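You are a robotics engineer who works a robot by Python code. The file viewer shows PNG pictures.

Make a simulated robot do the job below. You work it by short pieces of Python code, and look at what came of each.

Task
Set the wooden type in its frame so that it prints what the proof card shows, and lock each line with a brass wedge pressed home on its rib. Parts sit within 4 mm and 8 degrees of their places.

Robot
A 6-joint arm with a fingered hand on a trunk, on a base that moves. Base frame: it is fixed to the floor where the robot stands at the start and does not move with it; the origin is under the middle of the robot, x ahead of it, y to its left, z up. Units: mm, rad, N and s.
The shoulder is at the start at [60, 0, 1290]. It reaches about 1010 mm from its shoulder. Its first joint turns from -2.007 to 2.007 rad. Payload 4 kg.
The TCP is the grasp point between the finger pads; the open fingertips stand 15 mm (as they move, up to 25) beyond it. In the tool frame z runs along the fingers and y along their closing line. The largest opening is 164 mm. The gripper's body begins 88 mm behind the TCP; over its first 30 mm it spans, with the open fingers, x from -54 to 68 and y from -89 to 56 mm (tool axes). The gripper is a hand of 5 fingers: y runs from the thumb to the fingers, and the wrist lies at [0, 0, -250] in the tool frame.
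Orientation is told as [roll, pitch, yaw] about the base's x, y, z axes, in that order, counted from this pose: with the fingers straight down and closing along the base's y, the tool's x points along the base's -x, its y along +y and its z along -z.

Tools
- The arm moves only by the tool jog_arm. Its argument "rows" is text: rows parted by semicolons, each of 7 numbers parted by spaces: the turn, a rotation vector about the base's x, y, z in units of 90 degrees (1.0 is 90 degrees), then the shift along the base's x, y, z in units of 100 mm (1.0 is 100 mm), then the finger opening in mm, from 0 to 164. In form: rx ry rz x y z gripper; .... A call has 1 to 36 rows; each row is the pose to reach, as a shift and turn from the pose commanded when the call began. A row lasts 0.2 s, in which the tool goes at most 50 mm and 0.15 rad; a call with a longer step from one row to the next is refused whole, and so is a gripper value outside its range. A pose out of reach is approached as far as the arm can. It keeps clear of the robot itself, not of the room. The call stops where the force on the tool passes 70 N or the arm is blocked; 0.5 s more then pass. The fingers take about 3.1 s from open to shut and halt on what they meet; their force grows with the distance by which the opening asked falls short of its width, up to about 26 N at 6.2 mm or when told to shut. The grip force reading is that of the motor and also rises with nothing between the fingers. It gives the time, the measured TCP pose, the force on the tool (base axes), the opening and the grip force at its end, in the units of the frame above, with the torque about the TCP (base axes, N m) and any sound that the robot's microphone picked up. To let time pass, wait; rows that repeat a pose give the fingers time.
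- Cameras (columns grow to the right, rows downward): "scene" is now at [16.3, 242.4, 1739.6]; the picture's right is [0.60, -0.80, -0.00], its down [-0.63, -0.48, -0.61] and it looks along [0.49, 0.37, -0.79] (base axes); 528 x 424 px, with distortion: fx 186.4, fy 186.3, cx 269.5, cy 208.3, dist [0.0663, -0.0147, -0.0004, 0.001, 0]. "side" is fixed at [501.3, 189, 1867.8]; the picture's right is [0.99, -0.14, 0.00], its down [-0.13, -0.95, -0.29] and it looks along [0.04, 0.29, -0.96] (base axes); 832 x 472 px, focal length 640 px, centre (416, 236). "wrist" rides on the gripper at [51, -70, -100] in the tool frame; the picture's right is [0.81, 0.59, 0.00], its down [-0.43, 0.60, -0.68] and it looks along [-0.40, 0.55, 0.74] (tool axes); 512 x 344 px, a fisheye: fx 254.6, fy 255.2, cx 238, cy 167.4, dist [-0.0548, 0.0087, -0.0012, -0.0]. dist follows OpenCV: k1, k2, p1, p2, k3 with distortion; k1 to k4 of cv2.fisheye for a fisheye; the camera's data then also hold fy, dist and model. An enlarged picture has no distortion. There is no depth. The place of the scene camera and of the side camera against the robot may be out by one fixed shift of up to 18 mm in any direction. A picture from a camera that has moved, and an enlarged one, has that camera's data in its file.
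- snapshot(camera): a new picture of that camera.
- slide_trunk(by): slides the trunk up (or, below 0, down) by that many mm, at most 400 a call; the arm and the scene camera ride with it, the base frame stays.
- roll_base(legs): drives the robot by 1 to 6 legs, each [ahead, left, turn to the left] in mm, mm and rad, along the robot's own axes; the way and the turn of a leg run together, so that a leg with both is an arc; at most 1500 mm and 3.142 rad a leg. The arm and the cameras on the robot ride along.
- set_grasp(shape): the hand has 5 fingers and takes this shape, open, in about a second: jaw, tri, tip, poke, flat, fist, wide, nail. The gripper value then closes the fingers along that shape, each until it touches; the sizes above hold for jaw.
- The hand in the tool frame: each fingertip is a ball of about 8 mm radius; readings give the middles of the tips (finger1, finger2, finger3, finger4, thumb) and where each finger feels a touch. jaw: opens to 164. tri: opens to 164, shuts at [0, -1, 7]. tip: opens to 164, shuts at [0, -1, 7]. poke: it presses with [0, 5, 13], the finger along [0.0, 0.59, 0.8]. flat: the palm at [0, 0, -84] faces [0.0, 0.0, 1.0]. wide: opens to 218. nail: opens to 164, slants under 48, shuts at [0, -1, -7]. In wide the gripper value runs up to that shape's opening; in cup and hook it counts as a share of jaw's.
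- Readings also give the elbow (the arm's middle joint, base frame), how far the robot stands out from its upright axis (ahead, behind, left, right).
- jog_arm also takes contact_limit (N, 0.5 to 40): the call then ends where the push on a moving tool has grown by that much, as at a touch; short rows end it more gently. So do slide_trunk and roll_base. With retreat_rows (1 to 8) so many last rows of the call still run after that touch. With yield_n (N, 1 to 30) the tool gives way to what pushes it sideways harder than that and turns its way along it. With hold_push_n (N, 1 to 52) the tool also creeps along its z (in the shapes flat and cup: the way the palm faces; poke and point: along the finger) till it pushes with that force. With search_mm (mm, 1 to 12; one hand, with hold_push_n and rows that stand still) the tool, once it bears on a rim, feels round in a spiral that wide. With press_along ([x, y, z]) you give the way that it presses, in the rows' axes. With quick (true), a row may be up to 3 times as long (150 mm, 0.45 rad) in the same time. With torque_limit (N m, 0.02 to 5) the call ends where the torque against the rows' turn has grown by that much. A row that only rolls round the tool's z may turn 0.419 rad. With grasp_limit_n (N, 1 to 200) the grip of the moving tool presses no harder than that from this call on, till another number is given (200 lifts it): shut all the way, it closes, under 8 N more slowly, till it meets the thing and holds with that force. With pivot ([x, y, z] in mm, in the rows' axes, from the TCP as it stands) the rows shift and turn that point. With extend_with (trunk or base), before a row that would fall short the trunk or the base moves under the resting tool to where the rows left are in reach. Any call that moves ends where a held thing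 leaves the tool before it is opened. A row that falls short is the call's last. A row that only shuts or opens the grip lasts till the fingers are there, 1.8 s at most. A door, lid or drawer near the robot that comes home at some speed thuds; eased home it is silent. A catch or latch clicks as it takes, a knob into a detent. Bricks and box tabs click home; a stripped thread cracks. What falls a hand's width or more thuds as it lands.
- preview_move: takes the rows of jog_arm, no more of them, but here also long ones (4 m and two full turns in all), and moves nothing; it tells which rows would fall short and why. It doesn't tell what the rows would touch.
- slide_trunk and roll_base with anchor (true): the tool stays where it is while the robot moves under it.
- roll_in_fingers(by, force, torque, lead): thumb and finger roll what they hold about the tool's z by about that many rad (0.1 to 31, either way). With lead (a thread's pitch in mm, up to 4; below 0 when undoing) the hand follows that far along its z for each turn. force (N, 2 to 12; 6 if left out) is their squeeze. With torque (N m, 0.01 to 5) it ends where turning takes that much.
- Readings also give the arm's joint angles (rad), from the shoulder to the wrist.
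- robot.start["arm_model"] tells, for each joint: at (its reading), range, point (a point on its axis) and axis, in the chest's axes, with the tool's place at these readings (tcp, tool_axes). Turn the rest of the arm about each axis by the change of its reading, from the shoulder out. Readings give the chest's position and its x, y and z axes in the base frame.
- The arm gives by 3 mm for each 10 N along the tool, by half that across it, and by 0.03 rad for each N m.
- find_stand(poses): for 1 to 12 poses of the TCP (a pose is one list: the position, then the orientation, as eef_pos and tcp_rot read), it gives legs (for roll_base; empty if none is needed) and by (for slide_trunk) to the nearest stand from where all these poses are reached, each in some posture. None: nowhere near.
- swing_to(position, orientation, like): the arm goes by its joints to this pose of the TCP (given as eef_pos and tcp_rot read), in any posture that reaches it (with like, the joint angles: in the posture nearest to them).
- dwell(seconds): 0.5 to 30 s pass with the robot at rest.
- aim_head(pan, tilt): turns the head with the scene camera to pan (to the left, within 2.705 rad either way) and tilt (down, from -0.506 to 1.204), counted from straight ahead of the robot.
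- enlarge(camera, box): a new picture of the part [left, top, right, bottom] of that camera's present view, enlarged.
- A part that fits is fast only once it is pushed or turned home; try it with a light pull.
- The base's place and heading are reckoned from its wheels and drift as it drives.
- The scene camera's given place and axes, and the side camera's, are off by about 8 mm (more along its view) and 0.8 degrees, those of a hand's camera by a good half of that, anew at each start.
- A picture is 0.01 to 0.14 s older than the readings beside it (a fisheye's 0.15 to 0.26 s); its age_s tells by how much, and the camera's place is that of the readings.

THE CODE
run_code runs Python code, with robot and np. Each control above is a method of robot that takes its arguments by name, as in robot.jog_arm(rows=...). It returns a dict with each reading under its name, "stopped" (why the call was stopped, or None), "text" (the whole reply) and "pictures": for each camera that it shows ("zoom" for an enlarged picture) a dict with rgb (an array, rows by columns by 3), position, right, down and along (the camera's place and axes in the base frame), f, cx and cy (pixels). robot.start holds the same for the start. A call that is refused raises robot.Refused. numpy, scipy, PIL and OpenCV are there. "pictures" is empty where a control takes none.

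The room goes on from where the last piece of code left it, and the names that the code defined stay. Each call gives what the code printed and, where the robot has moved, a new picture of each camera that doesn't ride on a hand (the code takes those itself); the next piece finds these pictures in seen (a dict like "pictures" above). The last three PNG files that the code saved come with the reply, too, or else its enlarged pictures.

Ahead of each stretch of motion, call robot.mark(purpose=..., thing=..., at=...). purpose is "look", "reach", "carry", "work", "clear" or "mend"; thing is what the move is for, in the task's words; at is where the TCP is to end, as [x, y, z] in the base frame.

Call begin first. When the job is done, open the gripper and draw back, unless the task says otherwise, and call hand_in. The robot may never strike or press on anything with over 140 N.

Request:
begin()

```text
The code runs in /workdir/runs/start0.
t: 0.0
eef_pos: [509.0, -21.7, 988.5]
tcp_rot: [0.001, 0.002, -0.001]
force: [-0.1, -0.8, 0.3]
wrist_torque: [-0.01, 0.01, 0.0]
width: 163.7
gripper_force: 0.0
shape: jaw
fingertips: [[84.1, -27.9, 6.2], [53.1, 73.5, 6.6], [-53.2, 73.8, 7.5], [-85.3, -27.6, 6.5], [-0.1, -90.2, 7.3]]
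joint angles: [0.049, 0.545, 0.0, 2.086, 0.0, 0.511, -1.62]
elbow: [277.3, -12.7, 1571.4]
trunk travel left (down, up): [-818.0, 172.0]
robot x, y, heading: [1.3, 1.5, 0.005]
stands out: [606.0, 308.0, 308.0, 308.0]
chest position: [2.5, 1.1, 1290.1]
chest axes: [[1.0, 0.0, -0.0014], [0.0, 1.0, -0.0008], [0.0014, 0.0008, 1.0]]
head pan, tilt: [0.646, 0.911]
at 0 s; pictures: scene, side
```

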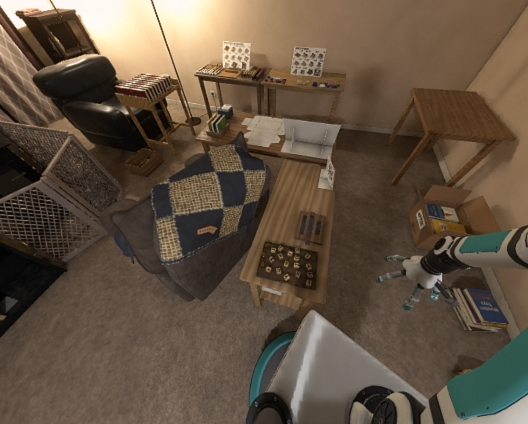

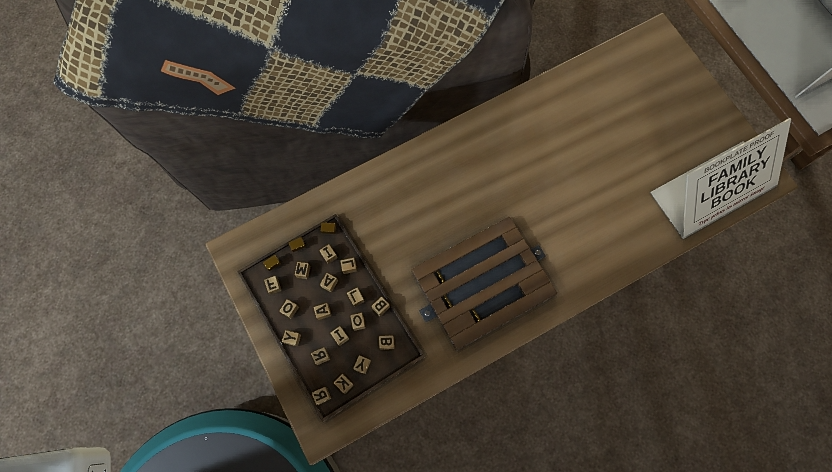

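```python
from PIL import Image
import json
print(robot.start.keys())
print({k:v for k,v in robot.start.items() if k not in ('pictures',)})
for k,p in robot.start['pictures'].items():
    print(k,{a:b for a,b in p.items() if a!='rgb'})
r=robot.enlarge(camera='side',box=[230,200,440,430]); z1=r['pictures']['zoom']; print({a:b for a,b in z1.items() if a!='rgb'}, z1['rgb'].shape)
r=robot.enlarge(camera='side',box=[400,200,570,360]); z2=r['pictures']['zoom']
r=robot.enlarge(camera='side',box=[640,100,810,250]); z3=r['pictures']['zoom']
```

```text
dict_keys(['stopped', 'text', 't', 'eef_pos', 'tcp_rot', 'force', 'wrist_torque', 'width', 'gripper_force', 'shape', 'fingertips', 'joint angles', 'elbow', 'trunk travel left (down, up)', 'robot x, y, heading', 'stands out', 'chest position', 'chest axes', 'head pan, tilt', 'pictures', 'arm_model'])
{'stopped': None, 'text': 't: 0.0\neef_pos: [509.0, -21.7, 988.5]\ntcp_rot: [0.001, 0.002, -0.001]\nforce: [-0.1, -0.8, 0.3]\nwrist_torque: [-0.01, 0.01, 0.0]\nwidth: 163.7\ngripper_force: 0.0\nshape: jaw\nfingertips: [[84.1, -27.9, 6.2], [53.1, 73.5, 6.6], [-53.2, 73.8, 7.5], [-85.3, -27.6, 6.5], [-0.1, -90.2, 7.3]]\njoint angles: [0.049, 0.545, 0.0, 2.086, 0.0, 0.511, -1.62]\nelbow: [277.3, -12.7, 1571.4]\ntrunk travel left (down, up): [-818.0, 172.0]\nrobot x, y, heading: [1.3, 1.5, 0.005]\nstands out: [606.0, 308.0, 308.0, 308.0]\nchest position: [2.5, 1.1, 1290.1]\nchest axes: [[1.0, 0.0, -0.0014], [0.0, 1.0, -0.0008], [0.0014, 0.0008, 1.0]]\nhead pan, tilt: [0.646, 0.911]', 't': 0.0, 'eef_pos': [509.0, -21.7, 988.5], 'tcp_rot': [0.001, 0.002, -0.001], 'force': [-0.1, -0.8, 0.3], 'wrist_torque': [-0.01, 0.01, 0.0], 'width': 163.7, 'gripper_force': 0.0, 'shape': 'jaw', 'fingertips': [[84.1, -27.9, 6.2], [53.1, 73.5, 6.6], [-53.2, 73.8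, 7.5], [-85.3, -27.6, 6.5], [-0.1, -90.2, 7.3]], 'joint angles': [0.049, 0.545, 0.0, 2.086, 0.0, 0.511, -1.62], 'elbow': [277.3, -12.7, 1571.4], 'trunk travel left (down, up)': [-818.0, 172.0], 'robot x, y, heading': [1.3, 1.5, 0.005], 'stands out': [606.0, 308.0, 308.0, 308.0], 'chest position': [2.5, 1.1, 1290.1], 'chest axes': [[1.0, 0.0, -0.0014], [0.0, 1.0, -0.0008], [0.0014, 0.0008, 1.0]], 'head pan, tilt': [0.646, 0.911], 'arm_model': {'at': [0.04852, 0.54419, 0.0, 2.08584, -0.00017, 0.51121, -1.61932], 'range': [[-1.95477, 1.95477], [-0.31416, 2.70526], [0.0, 0.0], [0.03491, 2.56563], [-2.86234, 2.86234], [-1.41372, 1.41372], [-3.00197, 3.00197]], 'point': [[58.3, -0.9, -99.6], [58.1, -1.0, 0.4], [112.7, -3.7, 91.0], [273.4, -11.7, 282.3], [370.8, -16.4, 188.8], [505.5, -22.7, -50.7], [505.6, -22.7, -120.7]], 'axis': [[0.0014, 0.0008, -1.0], [0.0485, 0.9988, 0.0009], [0.0, 0.0, 0.0], [0.0485, 0.9988, 0.0009], [0.4902, -0.0231, -0.8713], [0.0484, 0.9988, 0.0008], [0.0019, 0.0007, -1.0]], 'slides': [False, False, False, False, False, False, False], 'tcp': [506.0, -22.5, -300.8], 'tool_axes': [[-1.0, -0.0001, -0.0019], [-0.0001, 1.0, 0.0007], [0.0019, 0.0007, -1.0]]}}
scene {'position': array([  16.3,  242.4, 1739.6]), 'right': array([ 6.016e-01, -7.988e-01, -2.000e-04]), 'down': array([-0.6322, -0.476 , -0.6114]), 'along': array([ 0.4882,  0.368 , -0.7914]), 'f': 186.4, 'cx': 269.5, 'cy': 208.3, 'fy': 186.3, 'dist': array([ 0.0663, -0.0147, -0.0004,  0.001 ,  0.    ]), 'model': 'radial', 'age_s': 0.1}
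wrist {'position': array([ 457.9,  -91.4, 1087.4]), 'right': array([-8.092e-01,  5.876e-01,  4.000e-04]), 'down': array([0.4326, 0.5951, 0.6772]), 'along': array([ 0.3977,  0.5481, -0.7357]), 'f': 254.6, 'cx': 238.0, 'cy': 167.4, 'fy': 255.2, 'dist': array([-0.0548,  0.0087, -0.0012, -0.    ]), 'model': 'fisheye', 'age_s': 0.211}
side {'position': array([ 501.3,  189. , 1867.8]), 'right': array([ 0.9906, -0.1369,  0.    ]), 'down': array([-0.1309, -0.9472, -0.2926]), 'along': array([ 0.04  ,  0.2898, -0.9562]), 'f': 640.1, 'cx': 416.0, 'cy': 236.0, 'age_s': 0.109}
{'position': array([ 501.3,  189. , 1867.8]), 'right': array([ 0.9906, -0.1369,  0.    ]), 'down': array([-0.1309, -0.9472, -0.2926]), 'along': array([ 0.04  ,  0.2898, -0.9562]), 'f': 1313.7, 'cx': 582.2, 'cy': 73.9, 'age_s': 0.109} (472, 832, 3)
at 0 s; pictures: 002_zoom.png, 003_zoom.png, 004_zoom.png
```

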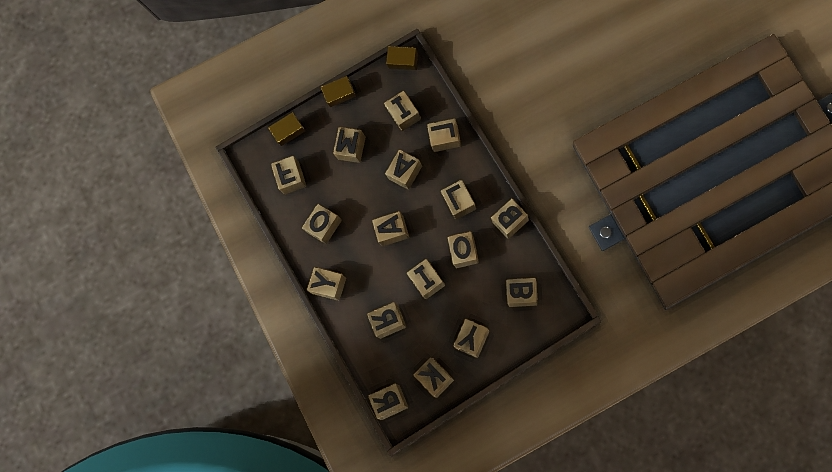

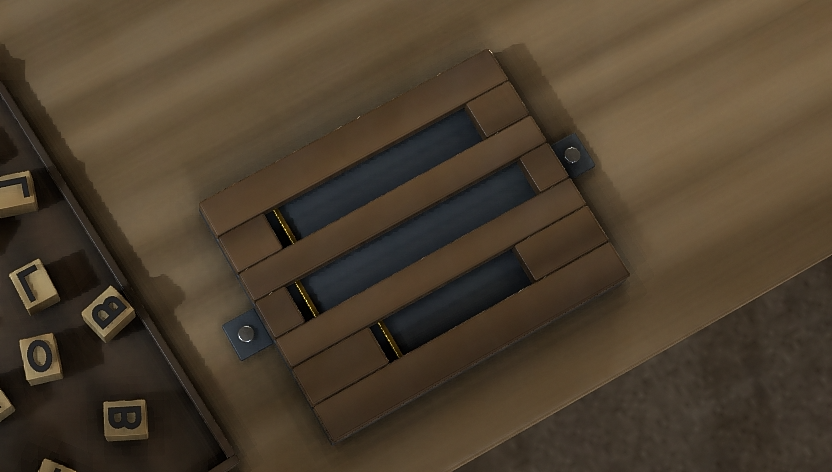

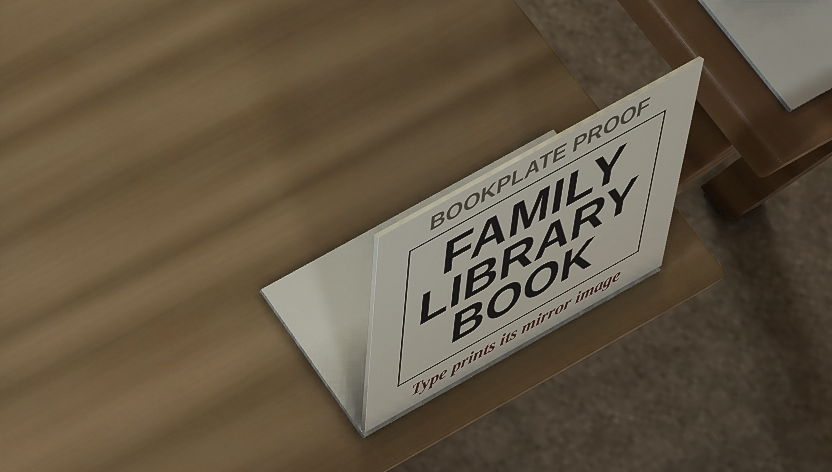

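```python
def zoom(cam,box,name=None):
    r=robot.enlarge(camera=cam,box=box); z=r['pictures']['zoom']
    if name: Image.fromarray(z['rgb']).save(name)
    return z
Z={}
Z['a']=zoom('side',[250,215,389,294],'za.png')
Z['b']=zoom('side',[262,275,401,354],'zb.png')
Z['c']=zoom('side',[275,335,414,414],'zc.png')
for k,z in Z.items(): print({a:b for a,b in z.items() if a!='rgb'})
```

```text
{'position': array([ 501.3,  189. , 1867.8]), 'right': array([ 0.9906, -0.1369,  0.    ]), 'down': array([-0.1309, -0.9472, -0.2926]), 'along': array([ 0.04  ,  0.2898, -0.9562]), 'f': 3824.6, 'cx': 992.6, 'cy': 125.5, 'age_s': 0.109}
{'position': array([ 501.3,  189. , 1867.8]), 'right': array([ 0.9906, -0.1369,  0.    ]), 'down': array([-0.1309, -0.9472, -0.2926]), 'along': array([ 0.04  ,  0.2898, -0.9562]), 'f': 3824.6, 'cx': 920.9, 'cy': -233.0, 'age_s': 0.109}
{'position': array([ 501.3,  189. , 1867.8]), 'right': array([ 0.9906, -0.1369,  0.    ]), 'down': array([-0.1309, -0.9472, -0.2926]), 'along': array([ 0.04  ,  0.2898, -0.9562]), 'f': 3824.6, 'cx': 843.2, 'cy': -591.5, 'age_s': 0.109}
at 0 s; pictures: za.png, zb.png, zc.png
```

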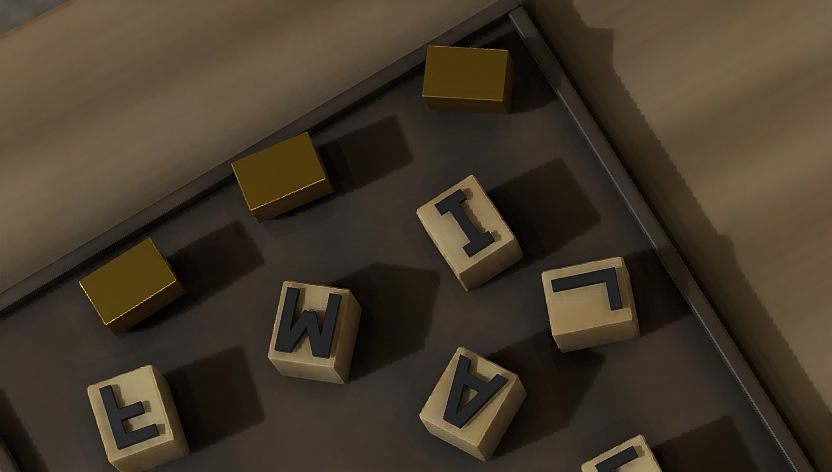

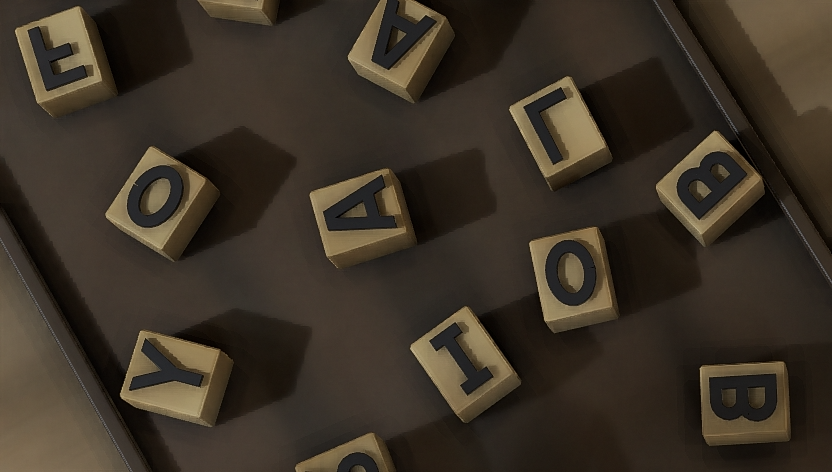

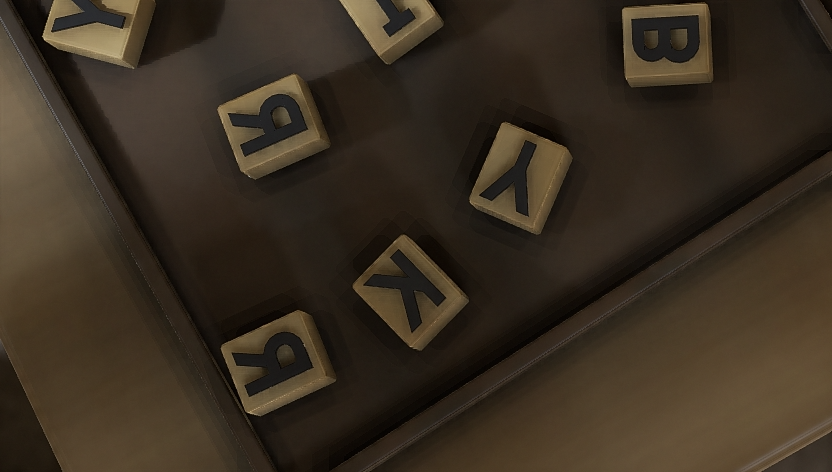

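```python
Z['d']=zoom('side',[410,250,549,329],'zd.png')
Z['e']=zoom('side',[425,210,564,289],'ze.png')
Z['s']=zoom('scene',[235,200,345,305],'zs.png')
for k in 'des': print({a:b for a,b in Z[k].items() if a!='rgb'}, Z[k]['rgb'].shape)
```

```text
{'position': array([ 501.3,  189. , 1867.8]), 'right': array([ 0.9906, -0.1369,  0.    ]), 'down': array([-0.1309, -0.9472, -0.2926]), 'along': array([ 0.04  ,  0.2898, -0.9562]), 'f': 3824.6, 'cx': 36.6, 'cy': -83.6, 'age_s': 0.109} (472, 832, 3)
{'position': array([ 501.3,  189. , 1867.8]), 'right': array([ 0.9906, -0.1369,  0.    ]), 'down': array([-0.1309, -0.9472, -0.2926]), 'along': array([ 0.04  ,  0.2898, -0.9562]), 'f': 3824.6, 'cx': -53.0, 'cy': 155.3, 'age_s': 0.109} (472, 832, 3)
{'position': array([  16.3,  242.4, 1739.6]), 'right': array([ 6.016e-01, -7.988e-01, -2.000e-04]), 'down': array([-0.6322, -0.476 , -0.6114]), 'along': array([ 0.4882,  0.368 , -0.7914]), 'f': 765.4, 'cx': 181.3, 'cy': 33.9, 'age_s': 0.1} (425, 528, 3)
at 0 s; pictures: zd.png, ze.png, zs.png
```

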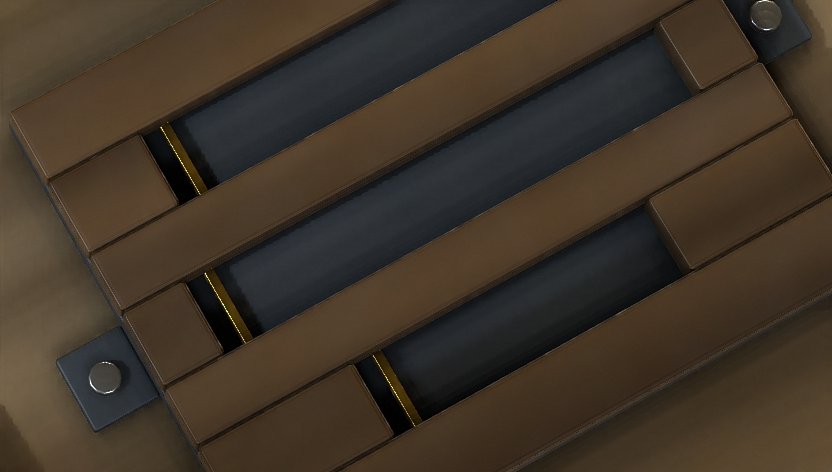

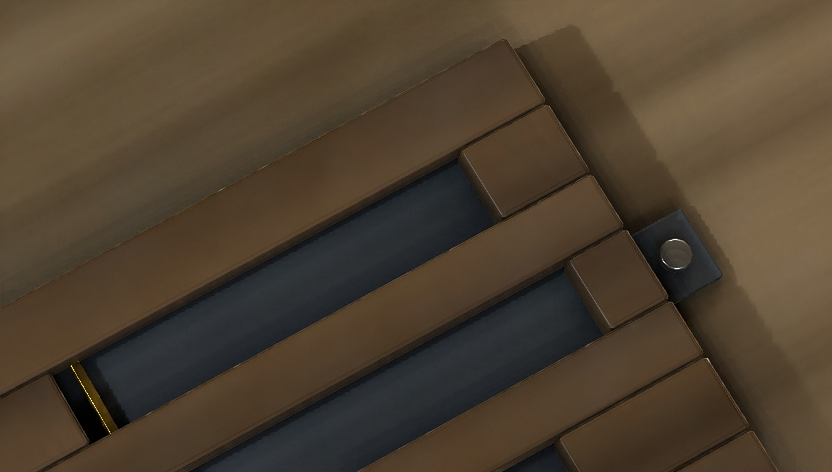

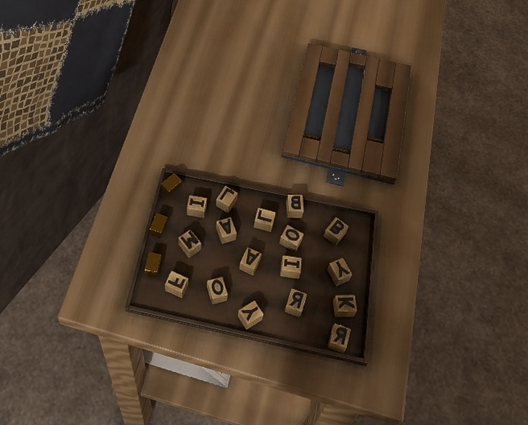

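```python
import cv2
def ray(c,u,v):
    if c.get('model')=='fisheye':
        K=np.array([[c['f'],0,c['cx']],[0,c['fy'],c['cy']],[0,0,1.]])
        p=cv2.fisheye.undistortPoints(np.array([[[u,v]]],float),K,np.array(c['dist'],float))[0,0]
    elif c.get('model')=='radial':
        K=np.array([[c['f'],0,c['cx']],[0,c['fy'],c['cy']],[0,0,1.]])
        p=cv2.undistortPoints(np.array([[[u,v]]],float),K,np.array(c['dist'],float))[0,0]
    else: p=((u-c['cx'])/c['f'],(v-c['cy'])/c.get('fy',c['f']))
    d=np.array(c['along'])+p[0]*np.array(c['right'])+p[1]*np.array(c['down'])
    return np.array(c['position'],float),d/np.linalg.norm(d)
def onz(c,u,v,z):
    o,d=ray(c,u,v); return o+d*(z-o[2])/d[2]
def tri(*obs):
    A=np.zeros((3,3));b=np.zeros(3);R=[]
    for c,u,v in obs:
        o,d=ray(c,u,v);M=np.eye(3)-np.outer(d,d);A+=M;b+=M@o;R.append((o,M))
    p=np.linalg.solve(A,b); return p,[float(np.linalg.norm(M@(p-o))) for o,M in R]
def proj(c,P):
    P=np.atleast_2d(np.array(P,float))-np.array(c['position'])
    X=np.stack([P@np.array(c['right']),P@np.array(c['down']),P@np.array(c['along'])],1)
    K=np.array([[c['f'],0,c['cx']],[0,c.get('fy',c['f']),c['cy']],[0,0,1.]])
    if c.get('model')=='fisheye':
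        return cv2.fisheye.projectPoints(X[None],np.zeros(3),np.zeros(3),K,np.array(c['dist'],float))[0][0]
    if c.get('model')=='radial':
        return cv2.projectPoints(X,np.zeros(3),np.zeros(3),K,np.array(c['dist'],float))[0][:,0]
    return np.stack([X[:,0]/X[:,2]*K[0,0]+K[0,2],X[:,1]/X[:,2]*K[1,1]+K[1,2]],1)
np.set_printoptions(precision=2,suppress=True,linewidth=150)
s=Z['s']
print('screw L',tri((s,336,176),(Z['d'],104,377)))
print('screw R',tri((s,358,50),(Z['e'],676,254)))
print('frame corner TL',tri((s,282,152),(Z['d'],11,117)))
print('frame corner TR',tri((s,309,41),(Z['e'],506,39)))
print('O',tri((s,217,288),(Z['b'],154,196)))
print('O2',tri((s,291,236),(Z['b'],571,272)))
print('I',tri((s,196,205),(Z['a'],464,223)))
print('table corner',tri((s,58,318),(z1,152,91)))
print('tray corner',tri((s,126,308),(z1,217,148)))
print('tray corner',tri((s,166,165),(z1,419,30)))
print('tray corner',tri((s,381,211),(z1,600,321)))
print('tray corner',tri((s,366,361),(z1,394,452)))
```

```text
screw L (array([547.07, 375.52, 766.18]), [5.983640669360862, 5.983640669360999])
screw R (array([757.56, 456.61, 769.86]), [4.830869902991334, 4.830869902991374])
frame corner TL (array([530.8 , 455.18, 771.63]), [5.621050486825484, 5.62105048682536])
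frame corner TR (array([716.7 , 524.64, 783.66]), [5.808854061660229, 5.808854061660148])
O (array([311.27, 414.11, 784.91]), [5.81535116349749, 5.815351163497431])
O2 (array([426.74, 376.64, 781.98]), [5.754206659754771, 5.7542066597546535])
I (array([387.95, 503.59, 780.03]), [6.374441769158512, 6.374441769158257])
table corner (array([168.79, 558.4 , 751.27]), [5.174437567551709, 5.174437567551882])
tray corner (array([226.87, 493.51, 768.16]), [5.525521292539252, 5.525521292539321])
tray corner (array([410.87, 571.82, 780.86]), [5.548903578739629, 5.548903578739506])
tray corner (array([531.55, 300.3 , 778.26]), [6.986097040109929, 6.9860970401099625])
tray corner (array([352.81, 222.15, 766.51]), [5.848438651389578, 5.848438651389604])
at 0 s; pictures: none, as the robot has not moved
```

```python
def P(k,u,v,z): return onz(Z[k],u,v,z)
zf=775
pts={'r1_LT':('d',143,135),'r1_LB':('d',177,205),'r2_LT':('d',187,283),'r2_LB':('d',222,354),'r3_LT':('d',356,365),'r3_LB':('d',393,436),
 'r2_RT':('d',658,22),'r2_RB':('d',699,90),'r3_RT':('d',649,199),'r3_RB':('d',691,270),'r1_RT':('e',461,150),'r1_RB':('e',502,217),'TL':('d',11,117),'TR':('e',506,39)}
W={k:P(*v,zf) for k,v in pts.items()}
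ax=W['TR']-W['TL']; ax/=np.linalg.norm(ax); ay=np.cross([0,0,1],ax); print(np.degrees(np.arctan2(ax[1],ax[0])))
for k,v in W.items(): print(k,v,(v-W['TL'])@ax,(v-W['TL'])@ay)
for nm,a,b in [('rib1',(162,125),(203,193)),('rib2',(207,272),(247,342)),('rib3',(375,354),(416,425))]:
    for q in (a,b):
        v=P('d',*q,768); print(nm,(v-W['TL'])@ax,(v-W['TL'])@ay)
# B piece
q=[P('b',*p,780) for p in [(700,365),(786,361),(789,428),(703,433)]]
print([np.linalg.norm(q[i]-q[(i+1)%4]) for i in range(4)])
q=[P('a',*p,780) for p in [(428,45),(511,48),(506,100),(422,96)]]
print([np.linalg.norm(q[i]-q[(i+1)%4]) for i in range(4)])
sc=robot.start['pictures']['scene']; sd=robot.start['pictures']['side']
for p in [(206,244),(309,464),(662,13),(798,182)]: print('table',onz(sd,*p,755))
for nm,p in [('books',(455,290)),('books',(462,330)),('books',(508,328)),('box',(412,248)),('box',(440,258)),('box',(490,240)),('thing',(455,370))]: print(nm,onz(sc,*p,0),onz(sc,*p,200))
big=cv2.resize(sc['rgb'],None,fx=2.5,fy=2.5,interpolation=cv2.INTER_CUBIC); Image.fromarray(big).save('sc.png')
Image.fromarray(robot.start['pictures']['wrist']['rgb']).save('w0.png')
```

```text
21.315766159594467
r1_LT [568.78 449.42 775.  ] 31.20176422668398 -23.658459517864053
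r1_LB [575.57 427.27 775.  ] 29.476697840589953 -46.762623711298005
r2_LT [575.03 403.98 775.  ] 20.508837039430095 -68.26362905653593
r2_LB [581.95 382.   775.  ] 18.96760070756234 -91.25552256030169
r3_LT [619.76 373.54 775.  ] 51.11245715173498 -112.8810910979281
r3_LB [626.96 351.79 775.  ] 49.914970577842126 -135.76461177722808
r2_RT [724.93 462.58 775.  ] 181.45797006873138 -68.16312380465689
r2_RB [733.08 440.47 775.  ] 181.01186022970057 -91.71764546365031
r3_RT [712.46 410.16 775.  ] 150.78402197339602 -112.4623506081612
r3_RB [720.68 387.72 775.  ] 150.28900103124096 -136.3522607892111
r1_RT [699.45 500.81 775.  ] 171.61664407718968 -23.289654534482086
r1_RB [707.87 478.6  775.  ] 171.38220283655835 -47.03133956661316
TL [531.11 460.12 775.  ] 0.0 0.0
TR [719.06 533.46 775.  ] 201.74827884911824 5.55693819019945e-15
rib1 38.6214899153903 -22.35999379040734
rib1 38.94692985050686 -46.1121542985829
rib2 28.181516677965654 -67.16957647061776
rib2 28.009107922973214 -90.782916695315
rib3 58.71100845747515 -111.96922876420665
rib3 58.47873221833452 -135.5829209638541
[np.float64(24.427643906924246), np.float64(18.92431240020155), np.float64(24.313249310548336), np.float64(19.200208652812094)]
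[np.float64(24.90156191138832), np.float64(16.333032231883426), np.float64(25.12295546043418), np.float64(16.041755678226263)]
table [169.   563.32 755.  ]
table [320.58 163.08 755.  ]
table [1108.73  927.83  755.  ]
table [1268.5   533.06  755.  ]
books [1333.5  -726.38    0.  ] [1182.06 -615.    200.  ]
books [1034.04 -799.85    0.  ] [ 917.03 -680.02  200.  ]
books [ 1256.37 -1061.83     0.  ] [1113.8  -911.88  200.  ]
box [1536.57 -363.48   -0.  ] [1361.79 -293.82  200.  ]
box [1580.77 -585.81    0.  ] [1400.9  -490.59  200.  ]
box [2080.34 -924.64    0.  ] [1843.04 -790.46  200.  ]
thing [ 736.8  -786.35   -0.  ] [ 653.96 -668.08  200.  ]
at 0 s; pictures: sc.png, w0.png
```

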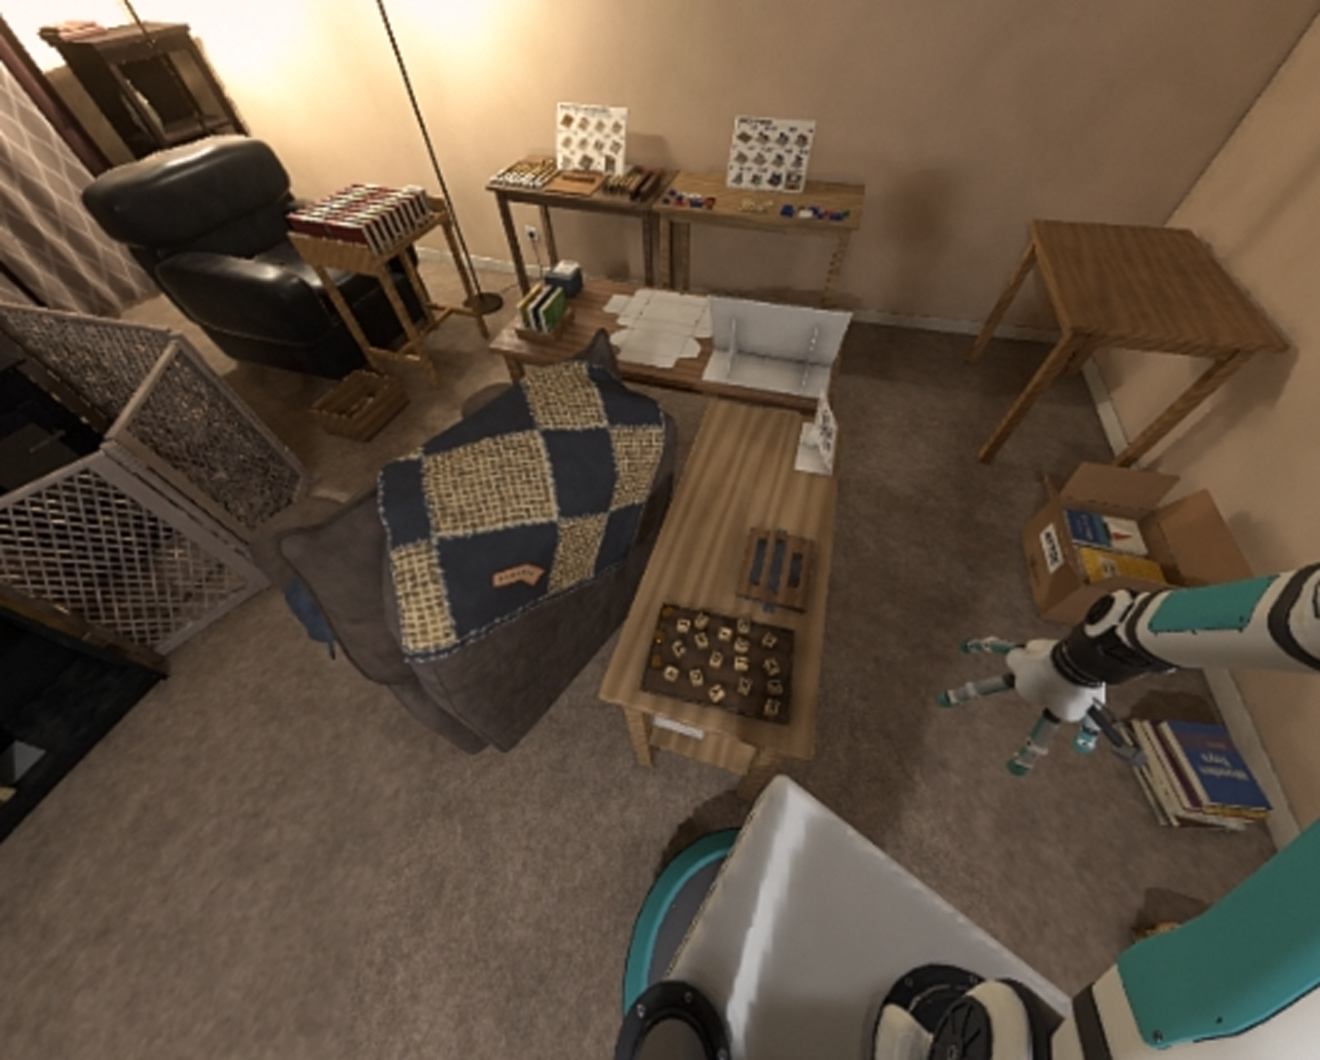

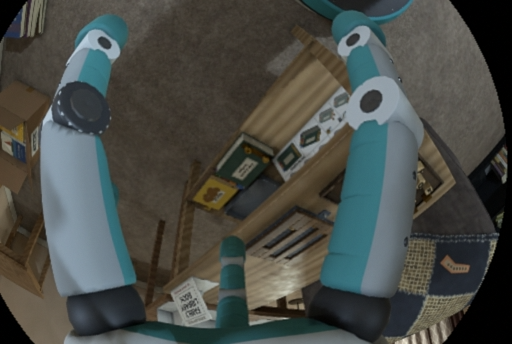

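```python
# top-face corners, first two = letter's top edge
C={
'I1':('a',[(417,211),(472,174),(509,232),(454,270)]),
'L1':('a',[(541,270),(547,333),(628,319),(622,256)]),
'M':('a',[(333,365),(268,358),(284,281),(349,287)]),
'A1':('a',[(420,411),(473,444),(512,378),(459,347)]),
'F':('a',[(172,436),(111,455),(88,384),(150,365)]),
'O1':('b',[(152,146),(206,181),(160,245),(106,211)]),
'A2':('b',[(325,255),(310,193),(392,168),(406,229)]),
'L2':('b',[(598,149),(540,177),(510,105),(568,76)]),
'B1':('b',[(697,231),(656,184),(718,130),(761,177)]),
'O2':('b',[(529,240),(597,226),(611,301),(544,315)]),
'I2':('b',[(411,346),(467,306),(511,368),(456,407)]),
'Y1':('b',[(121,393),(140,331),(221,351),(201,413)]),
'B2':('b',[(786,361),(789,428),(703,433),(700,365)]),
'R1':('c',[(297,73),(321,136),(241,166),(217,104)]),
'Y2':('c',[(534,225),(470,201),(503,122),(567,147)]),
'K':('c',[(462,291),(412,338),(353,283),(402,234)]),
'R2':('c',[(300,310),(326,376),(246,408),(221,345)]),
'W1':('a',[(80,285),(104,326),(175,279),(150,238)]),
'W2':('a',[(233,167),(251,211),(326,177),(307,132)]),
'W3':('a',[(428,45),(422,96),(506,100),(511,48)]),
}
def rectify(c,center,ang,w,h,z,ppm):
    ex=np.array([np.cos(ang),np.sin(ang),0]);ey=np.array([-np.sin(ang),np.cos(ang),0])
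    xs=(np.arange(int(w*ppm))+.5)/ppm-w/2; ys=h/2-(np.arange(int(h*ppm))+.5)/ppm
    X,Y=np.meshgrid(xs,ys)
    Pw=np.array([center[0],center[1],z])+X[...,None]*ex+Y[...,None]*ey
    uv=proj(c,Pw.reshape(-1,3)).reshape(X.shape+(2,)).astype(np.float32)
    return cv2.remap(c['rgb'],uv[...,0],uv[...,1],cv2.INTER_CUBIC)
PC={}
tiles=[]
for k,(im,q) in C.items():
    Q=np.array([P(im,*p,780)[:2] for p in q]); c=Q.mean(0)
    up=(Q[0]+Q[1]-Q[2]-Q[3])/2; side=(Q[1]+Q[2]-Q[0]-Q[3])/2
    a1=np.arctan2(up[1],up[0]); s2=np.array([-side[1],side[0]]); s2*=np.sign(s2@up); 
    u=up/np.linalg.norm(up)+s2/np.linalg.norm(s2); a=np.arctan2(u[1],u[0])
    PC[k]=(c,a)
    print(k,c,round(np.degrees(a),1),round(np.linalg.norm(up),1),round(np.linalg.norm(side),1))
    t=rectify(Z[im],c,a-np.pi/2,40,40,780,5).copy()
    t=np.clip(t.astype(float)*1.5,0,255).astype(np.uint8)
    w=16 if k[0]=='W' else 20
    cv2.rectangle(t,(100-int(w*2.5),40),(100+int(w*2.5),160),(0,255,0),1); cv2.putText(t,k,(2,15),0,.6,(255,255,0),2)
    tiles.append(t)
Image.fromarray(np.vstack([np.hstack(tiles[i:i+5]) for i in range(0,20,5)])).save('tiles.png')
```

```text
I1 [387.88 510.68] 116.7 21.4 19.5
L1 [421.07 483.73] -179.3 24.0 19.2
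M [340.1  486.31] -105.0 23.6 19.2
A1 [383.69 458.42] -127.7 22.1 18.5
F [286.52 467.34] -78.6 22.6 18.4
O1 [311.26 421.1 ] 49.7 22.3 19.0
A2 [368.45 408.65] -171.3 24.2 18.5
L2 [426.83 425.5 ] -72.7 23.2 18.5
B1 [469.05 403.78] -146.2 23.8 18.4
O2 [426.88 383.31] 94.2 22.1 19.6
I2 [393.49 363.06] 118.8 21.9 19.0
Y1 [311.41 370.04] 158.0 23.8 18.1
B2 [471.8  340.82] -4.7 24.4 19.1
R1 [358.08 333.48] 14.3 23.7 19.0
Y2 [425.96 308.99] -119.1 23.4 19.3
K [391.85 282.53] -51.5 22.8 18.6
R2 [353.12 267.91] 15.6 23.4 19.0
W1 [288.41 505.88] -153.6 24.4 14.8
W2 [335.44 533.45] -162.5 24.0 15.1
W3 [393.48 556.68] 169.1 25.0 16.2
at 0 s; pictures: tiles.png
```

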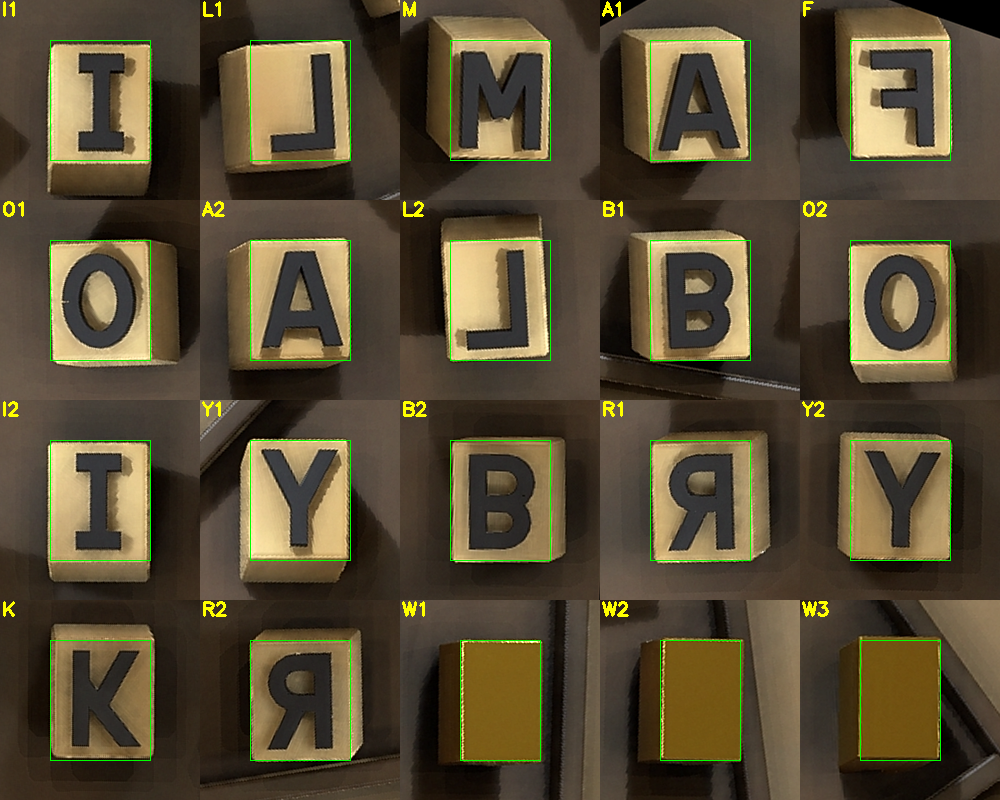

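```python
for k in ('B1','B2','K'):
    c,a=PC[k]; PC[k]=(c,(a+2*np.pi)%(2*np.pi)-np.pi)
tl=[]
for k in ('B1','B2','K','R1'):
    c,a=PC[k]; t=rectify(Z[C[k][0]],c,a-np.pi/2,28,32,781,10); tl.append(np.clip(t*1.5,0,255).astype(np.uint8))
Image.fromarray(np.hstack(tl)).save('bk.png')
TH=np.radians(21.3)
poses=[[288,506,790,0,0,0.4],[393,556,790,0,0,0.4],[393,556,860,0,0,0.4],[353,268,790,0,0,0.4],[353,268,860,0,0,0.4],[700,490,790,0,0,0.37],[700,490,860,0,0,0.37],[720,400,790,0,0,0.37]]
print(robot.find_stand(poses=poses)['text'])
```

```text
legs: [[675.0, 0.0, 0.0], [0.0, 0.0, 1.047]]
by: -200.0
at 0 s; pictures: scene, side, bk.png
```

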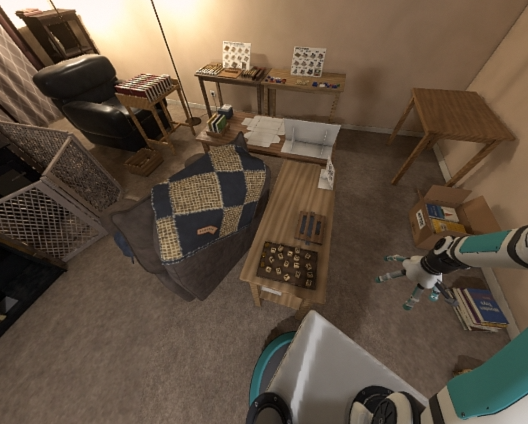

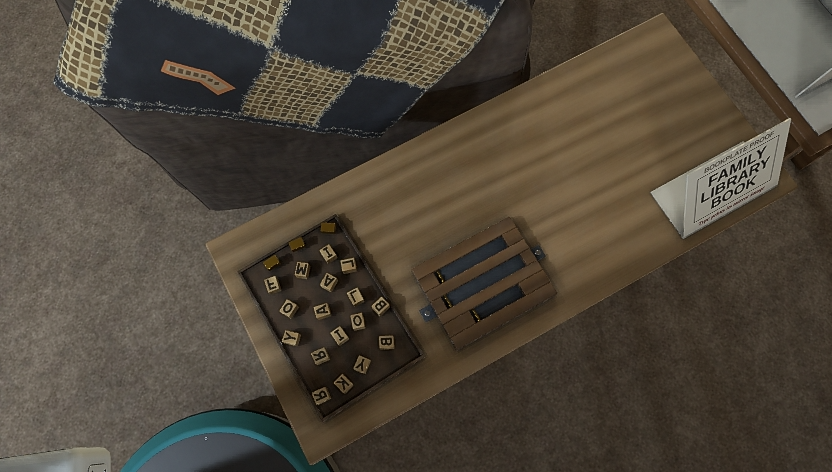

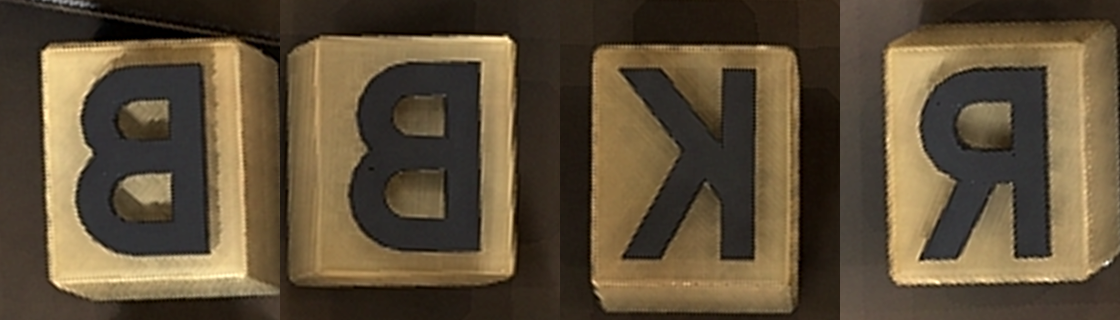

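```python
th=1.745; ch=np.array([615-1.3,-102-1.5]); L=np.linalg.norm(ch)/(2*np.sin(th/2))*th; d=np.arctan2(ch[1],ch[0])-th/2-0.005
print(L*np.cos(d),L*np.sin(d))
robot.mark(purpose='reach',thing='wooden type in the tray',at=[548,403,988])
r=robot.roll_base(legs=[[float(L*np.cos(d)),float(L*np.sin(d)),th]]); print(r['text'])
r=robot.set_grasp(shape='tip'); print(r['text'])
w=robot.snapshot(camera='wrist'); wp=w['pictures']['wrist']; Image.fromarray(cv2.resize(wp['rgb'],None,fx=2,fy=2,interpolation=cv2.INTER_CUBIC)).save('w.png')
```

```text
356.08437118512785 -613.0405078098228
t: 4.6
eef_pos: [511.2, 380.2, 988.5]
tcp_rot: [0.0, 0.001, 1.763]
force: [-0.3, -0.9, 0.3]
wrist_torque: [-0.01, 0.0, 0.02]
width: 163.7
gripper_force: 0.0
shape: jaw
fingertips: [[84.1, -27.9, 6.2], [53.1, 73.5, 6.6], [-53.2, 73.8, 7.5], [-85.3, -27.6, 6.5], [-0.1, -90.2, 7.3]]
joint angles: [0.047, 0.545, 0.0, 2.086, -0.002, 0.513, -1.616]
elbow: [543.5, 148.7, 1572.2]
trunk travel left (down, up): [-818.0, 172.0]
robot x, y, heading: [588.8, -121.4, 1.758]
stands out: [605.0, 346.0, 308.0, 308.0]
chest position: [586.9, -121.0, 1289.9]
chest axes: [[-0.1908, 0.9816, -0.0013], [-0.9816, -0.1908, -0.001], [-0.0013, 0.0011, 1.0]]
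head pan, tilt: [0.646, 0.911]
cut short: leg 1
t: 5.5
eef_pos: [511.6, 380.6, 988.2]
tcp_rot: [0.0, 0.001, 1.763]
force: [0.1, -0.4, -0.4]
wrist_torque: [-0.01, -0.01, -0.02]
width: 163.7
gripper_force: 0.0
shape: tip
fingertips: [[108.9, -35.2, -8.3], [53.1, 73.5, 6.6], [-53.2, 73.8, 7.5], [-108.6, -34.7, -9.3], [-0.1, -90.2, 7.3]]
joint angles: [0.047, 0.545, 0.0, 2.084, -0.002, 0.513, -1.616]
elbow: [546.6, 148.7, 1570.8]
trunk travel left (down, up): [-818.0, 172.0]
robot x, y, heading: [588.8, -121.4, 1.758]
stands out: [632.0, 346.0, 308.0, 308.0]
chest position: [587.2, -120.7, 1289.9]
chest axes: [[-0.1905, 0.9817, -0.0015], [-0.9817, -0.1905, -0.0008], [-0.0011, 0.0013, 1.0]]
head pan, tilt: [0.646, 0.911]
at 6 s; pictures: scene, side, w.png
```

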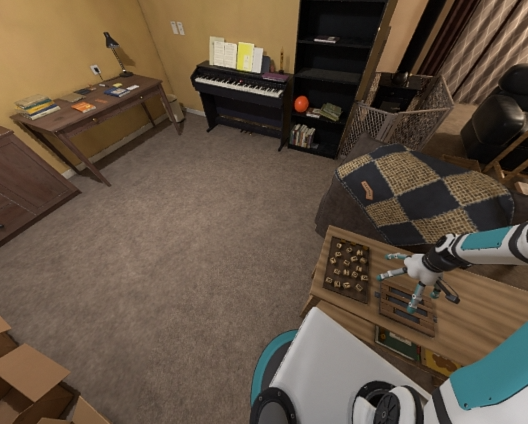

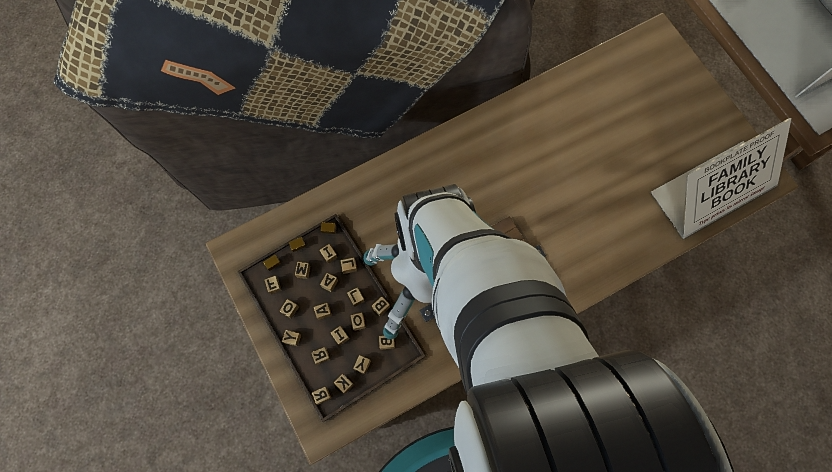

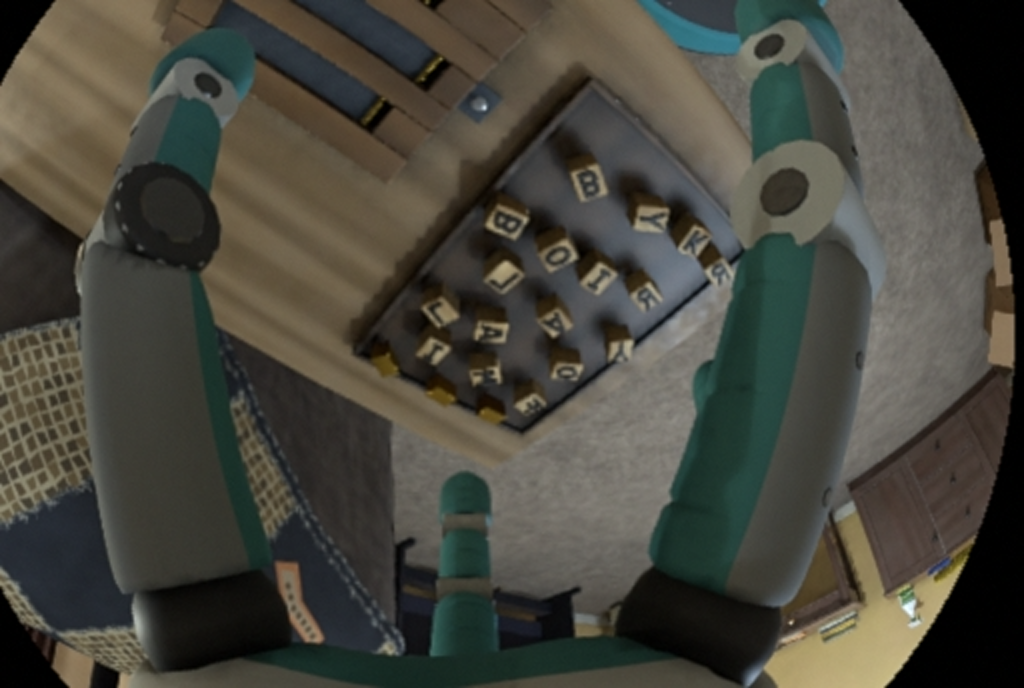

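```python
from scipy.spatial.transform import Rotation as Rot
R0=np.diag([-1.,1,-1])
def Rof(rpy): return Rot.from_euler('xyz',rpy).as_matrix()@R0
state=dict(r=r)
def cur(): 
    r=state['r']; return np.array(r['eef_pos'],float),Rof(r['tcp_rot'])
print(w.keys()); print(w['text'])
print({a:b for a,b in wp.items() if a!='rgb'})
V={}
def wz(key,box,save=True):
    rr=robot.enlarge(camera='wrist',box=[int(b) for b in box]); z=dict(rr['pictures']['zoom']); z['tcp'],z['R']=cur(); V[key]=z
    if save: Image.fromarray(cv2.resize(z['rgb'],None,fx=2,fy=2,interpolation=cv2.INTER_CUBIC)).save(key+'.png')
    return z
z=wz('v0t',[170,70,390,220]); print({a:b for a,b in z.items() if a!='rgb'},z['rgb'].shape)
z=wz('v0f',[120,0,280,100]); print({a:b for a,b in z.items() if a!='rgb'},z['rgb'].shape)
print(np.abs(seen['side']['rgb'][220:420,200:340].astype(int)-sd['rgb'][220:420,200:340]).mean())
```

```text
dict_keys(['stopped', 'text', 'taken', 'pictures'])
taken
{'position': array([ 589.7,  343.3, 1088.2]), 'right': array([-0.42, -0.91,  0.  ]), 'down': array([-0.67,  0.31,  0.68]), 'along': array([-0.61,  0.29, -0.74]), 'f': 254.6, 'cx': 238.0, 'cy': 167.4, 'fy': 255.2, 'dist': array([-0.05,  0.01, -0.  , -0.  ]), 'model': 'fisheye', 'age_s': 0.194}
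{'position': array([ 589.7,  343.3, 1088.2]), 'right': array([-0.42, -0.91,  0.  ]), 'down': array([-0.67,  0.31,  0.68]), 'along': array([-0.61,  0.29, -0.74]), 'f': 490.8, 'cx': 143.2, 'cy': 313.4, 'age_s': 0.194, 'tcp': array([511.6, 380.6, 988.2]), 'R': array([[ 0.19, -0.98,  0.  ],
       [-0.98, -0.19, -0.  ],
       [ 0.  ,  0.  , -1.  ]])} (512, 512, 3)
{'position': array([ 589.7,  343.3, 1088.2]), 'right': array([-0.42, -0.91,  0.  ]), 'down': array([-0.67,  0.31,  0.68]), 'along': array([-0.61,  0.29, -0.74]), 'f': 613.0, 'cx': 387.6, 'cy': 614.3, 'age_s': 0.194, 'tcp': array([511.6, 380.6, 988.2]), 'R': array([[ 0.19, -0.98,  0.  ],
       [-0.98, -0.19, -0.  ],
       [ 0.  ,  0.  , -1.  ]])} (512, 512, 3)
9.722440476190476
at 6 s; pictures: v0t.png, v0f.png
```

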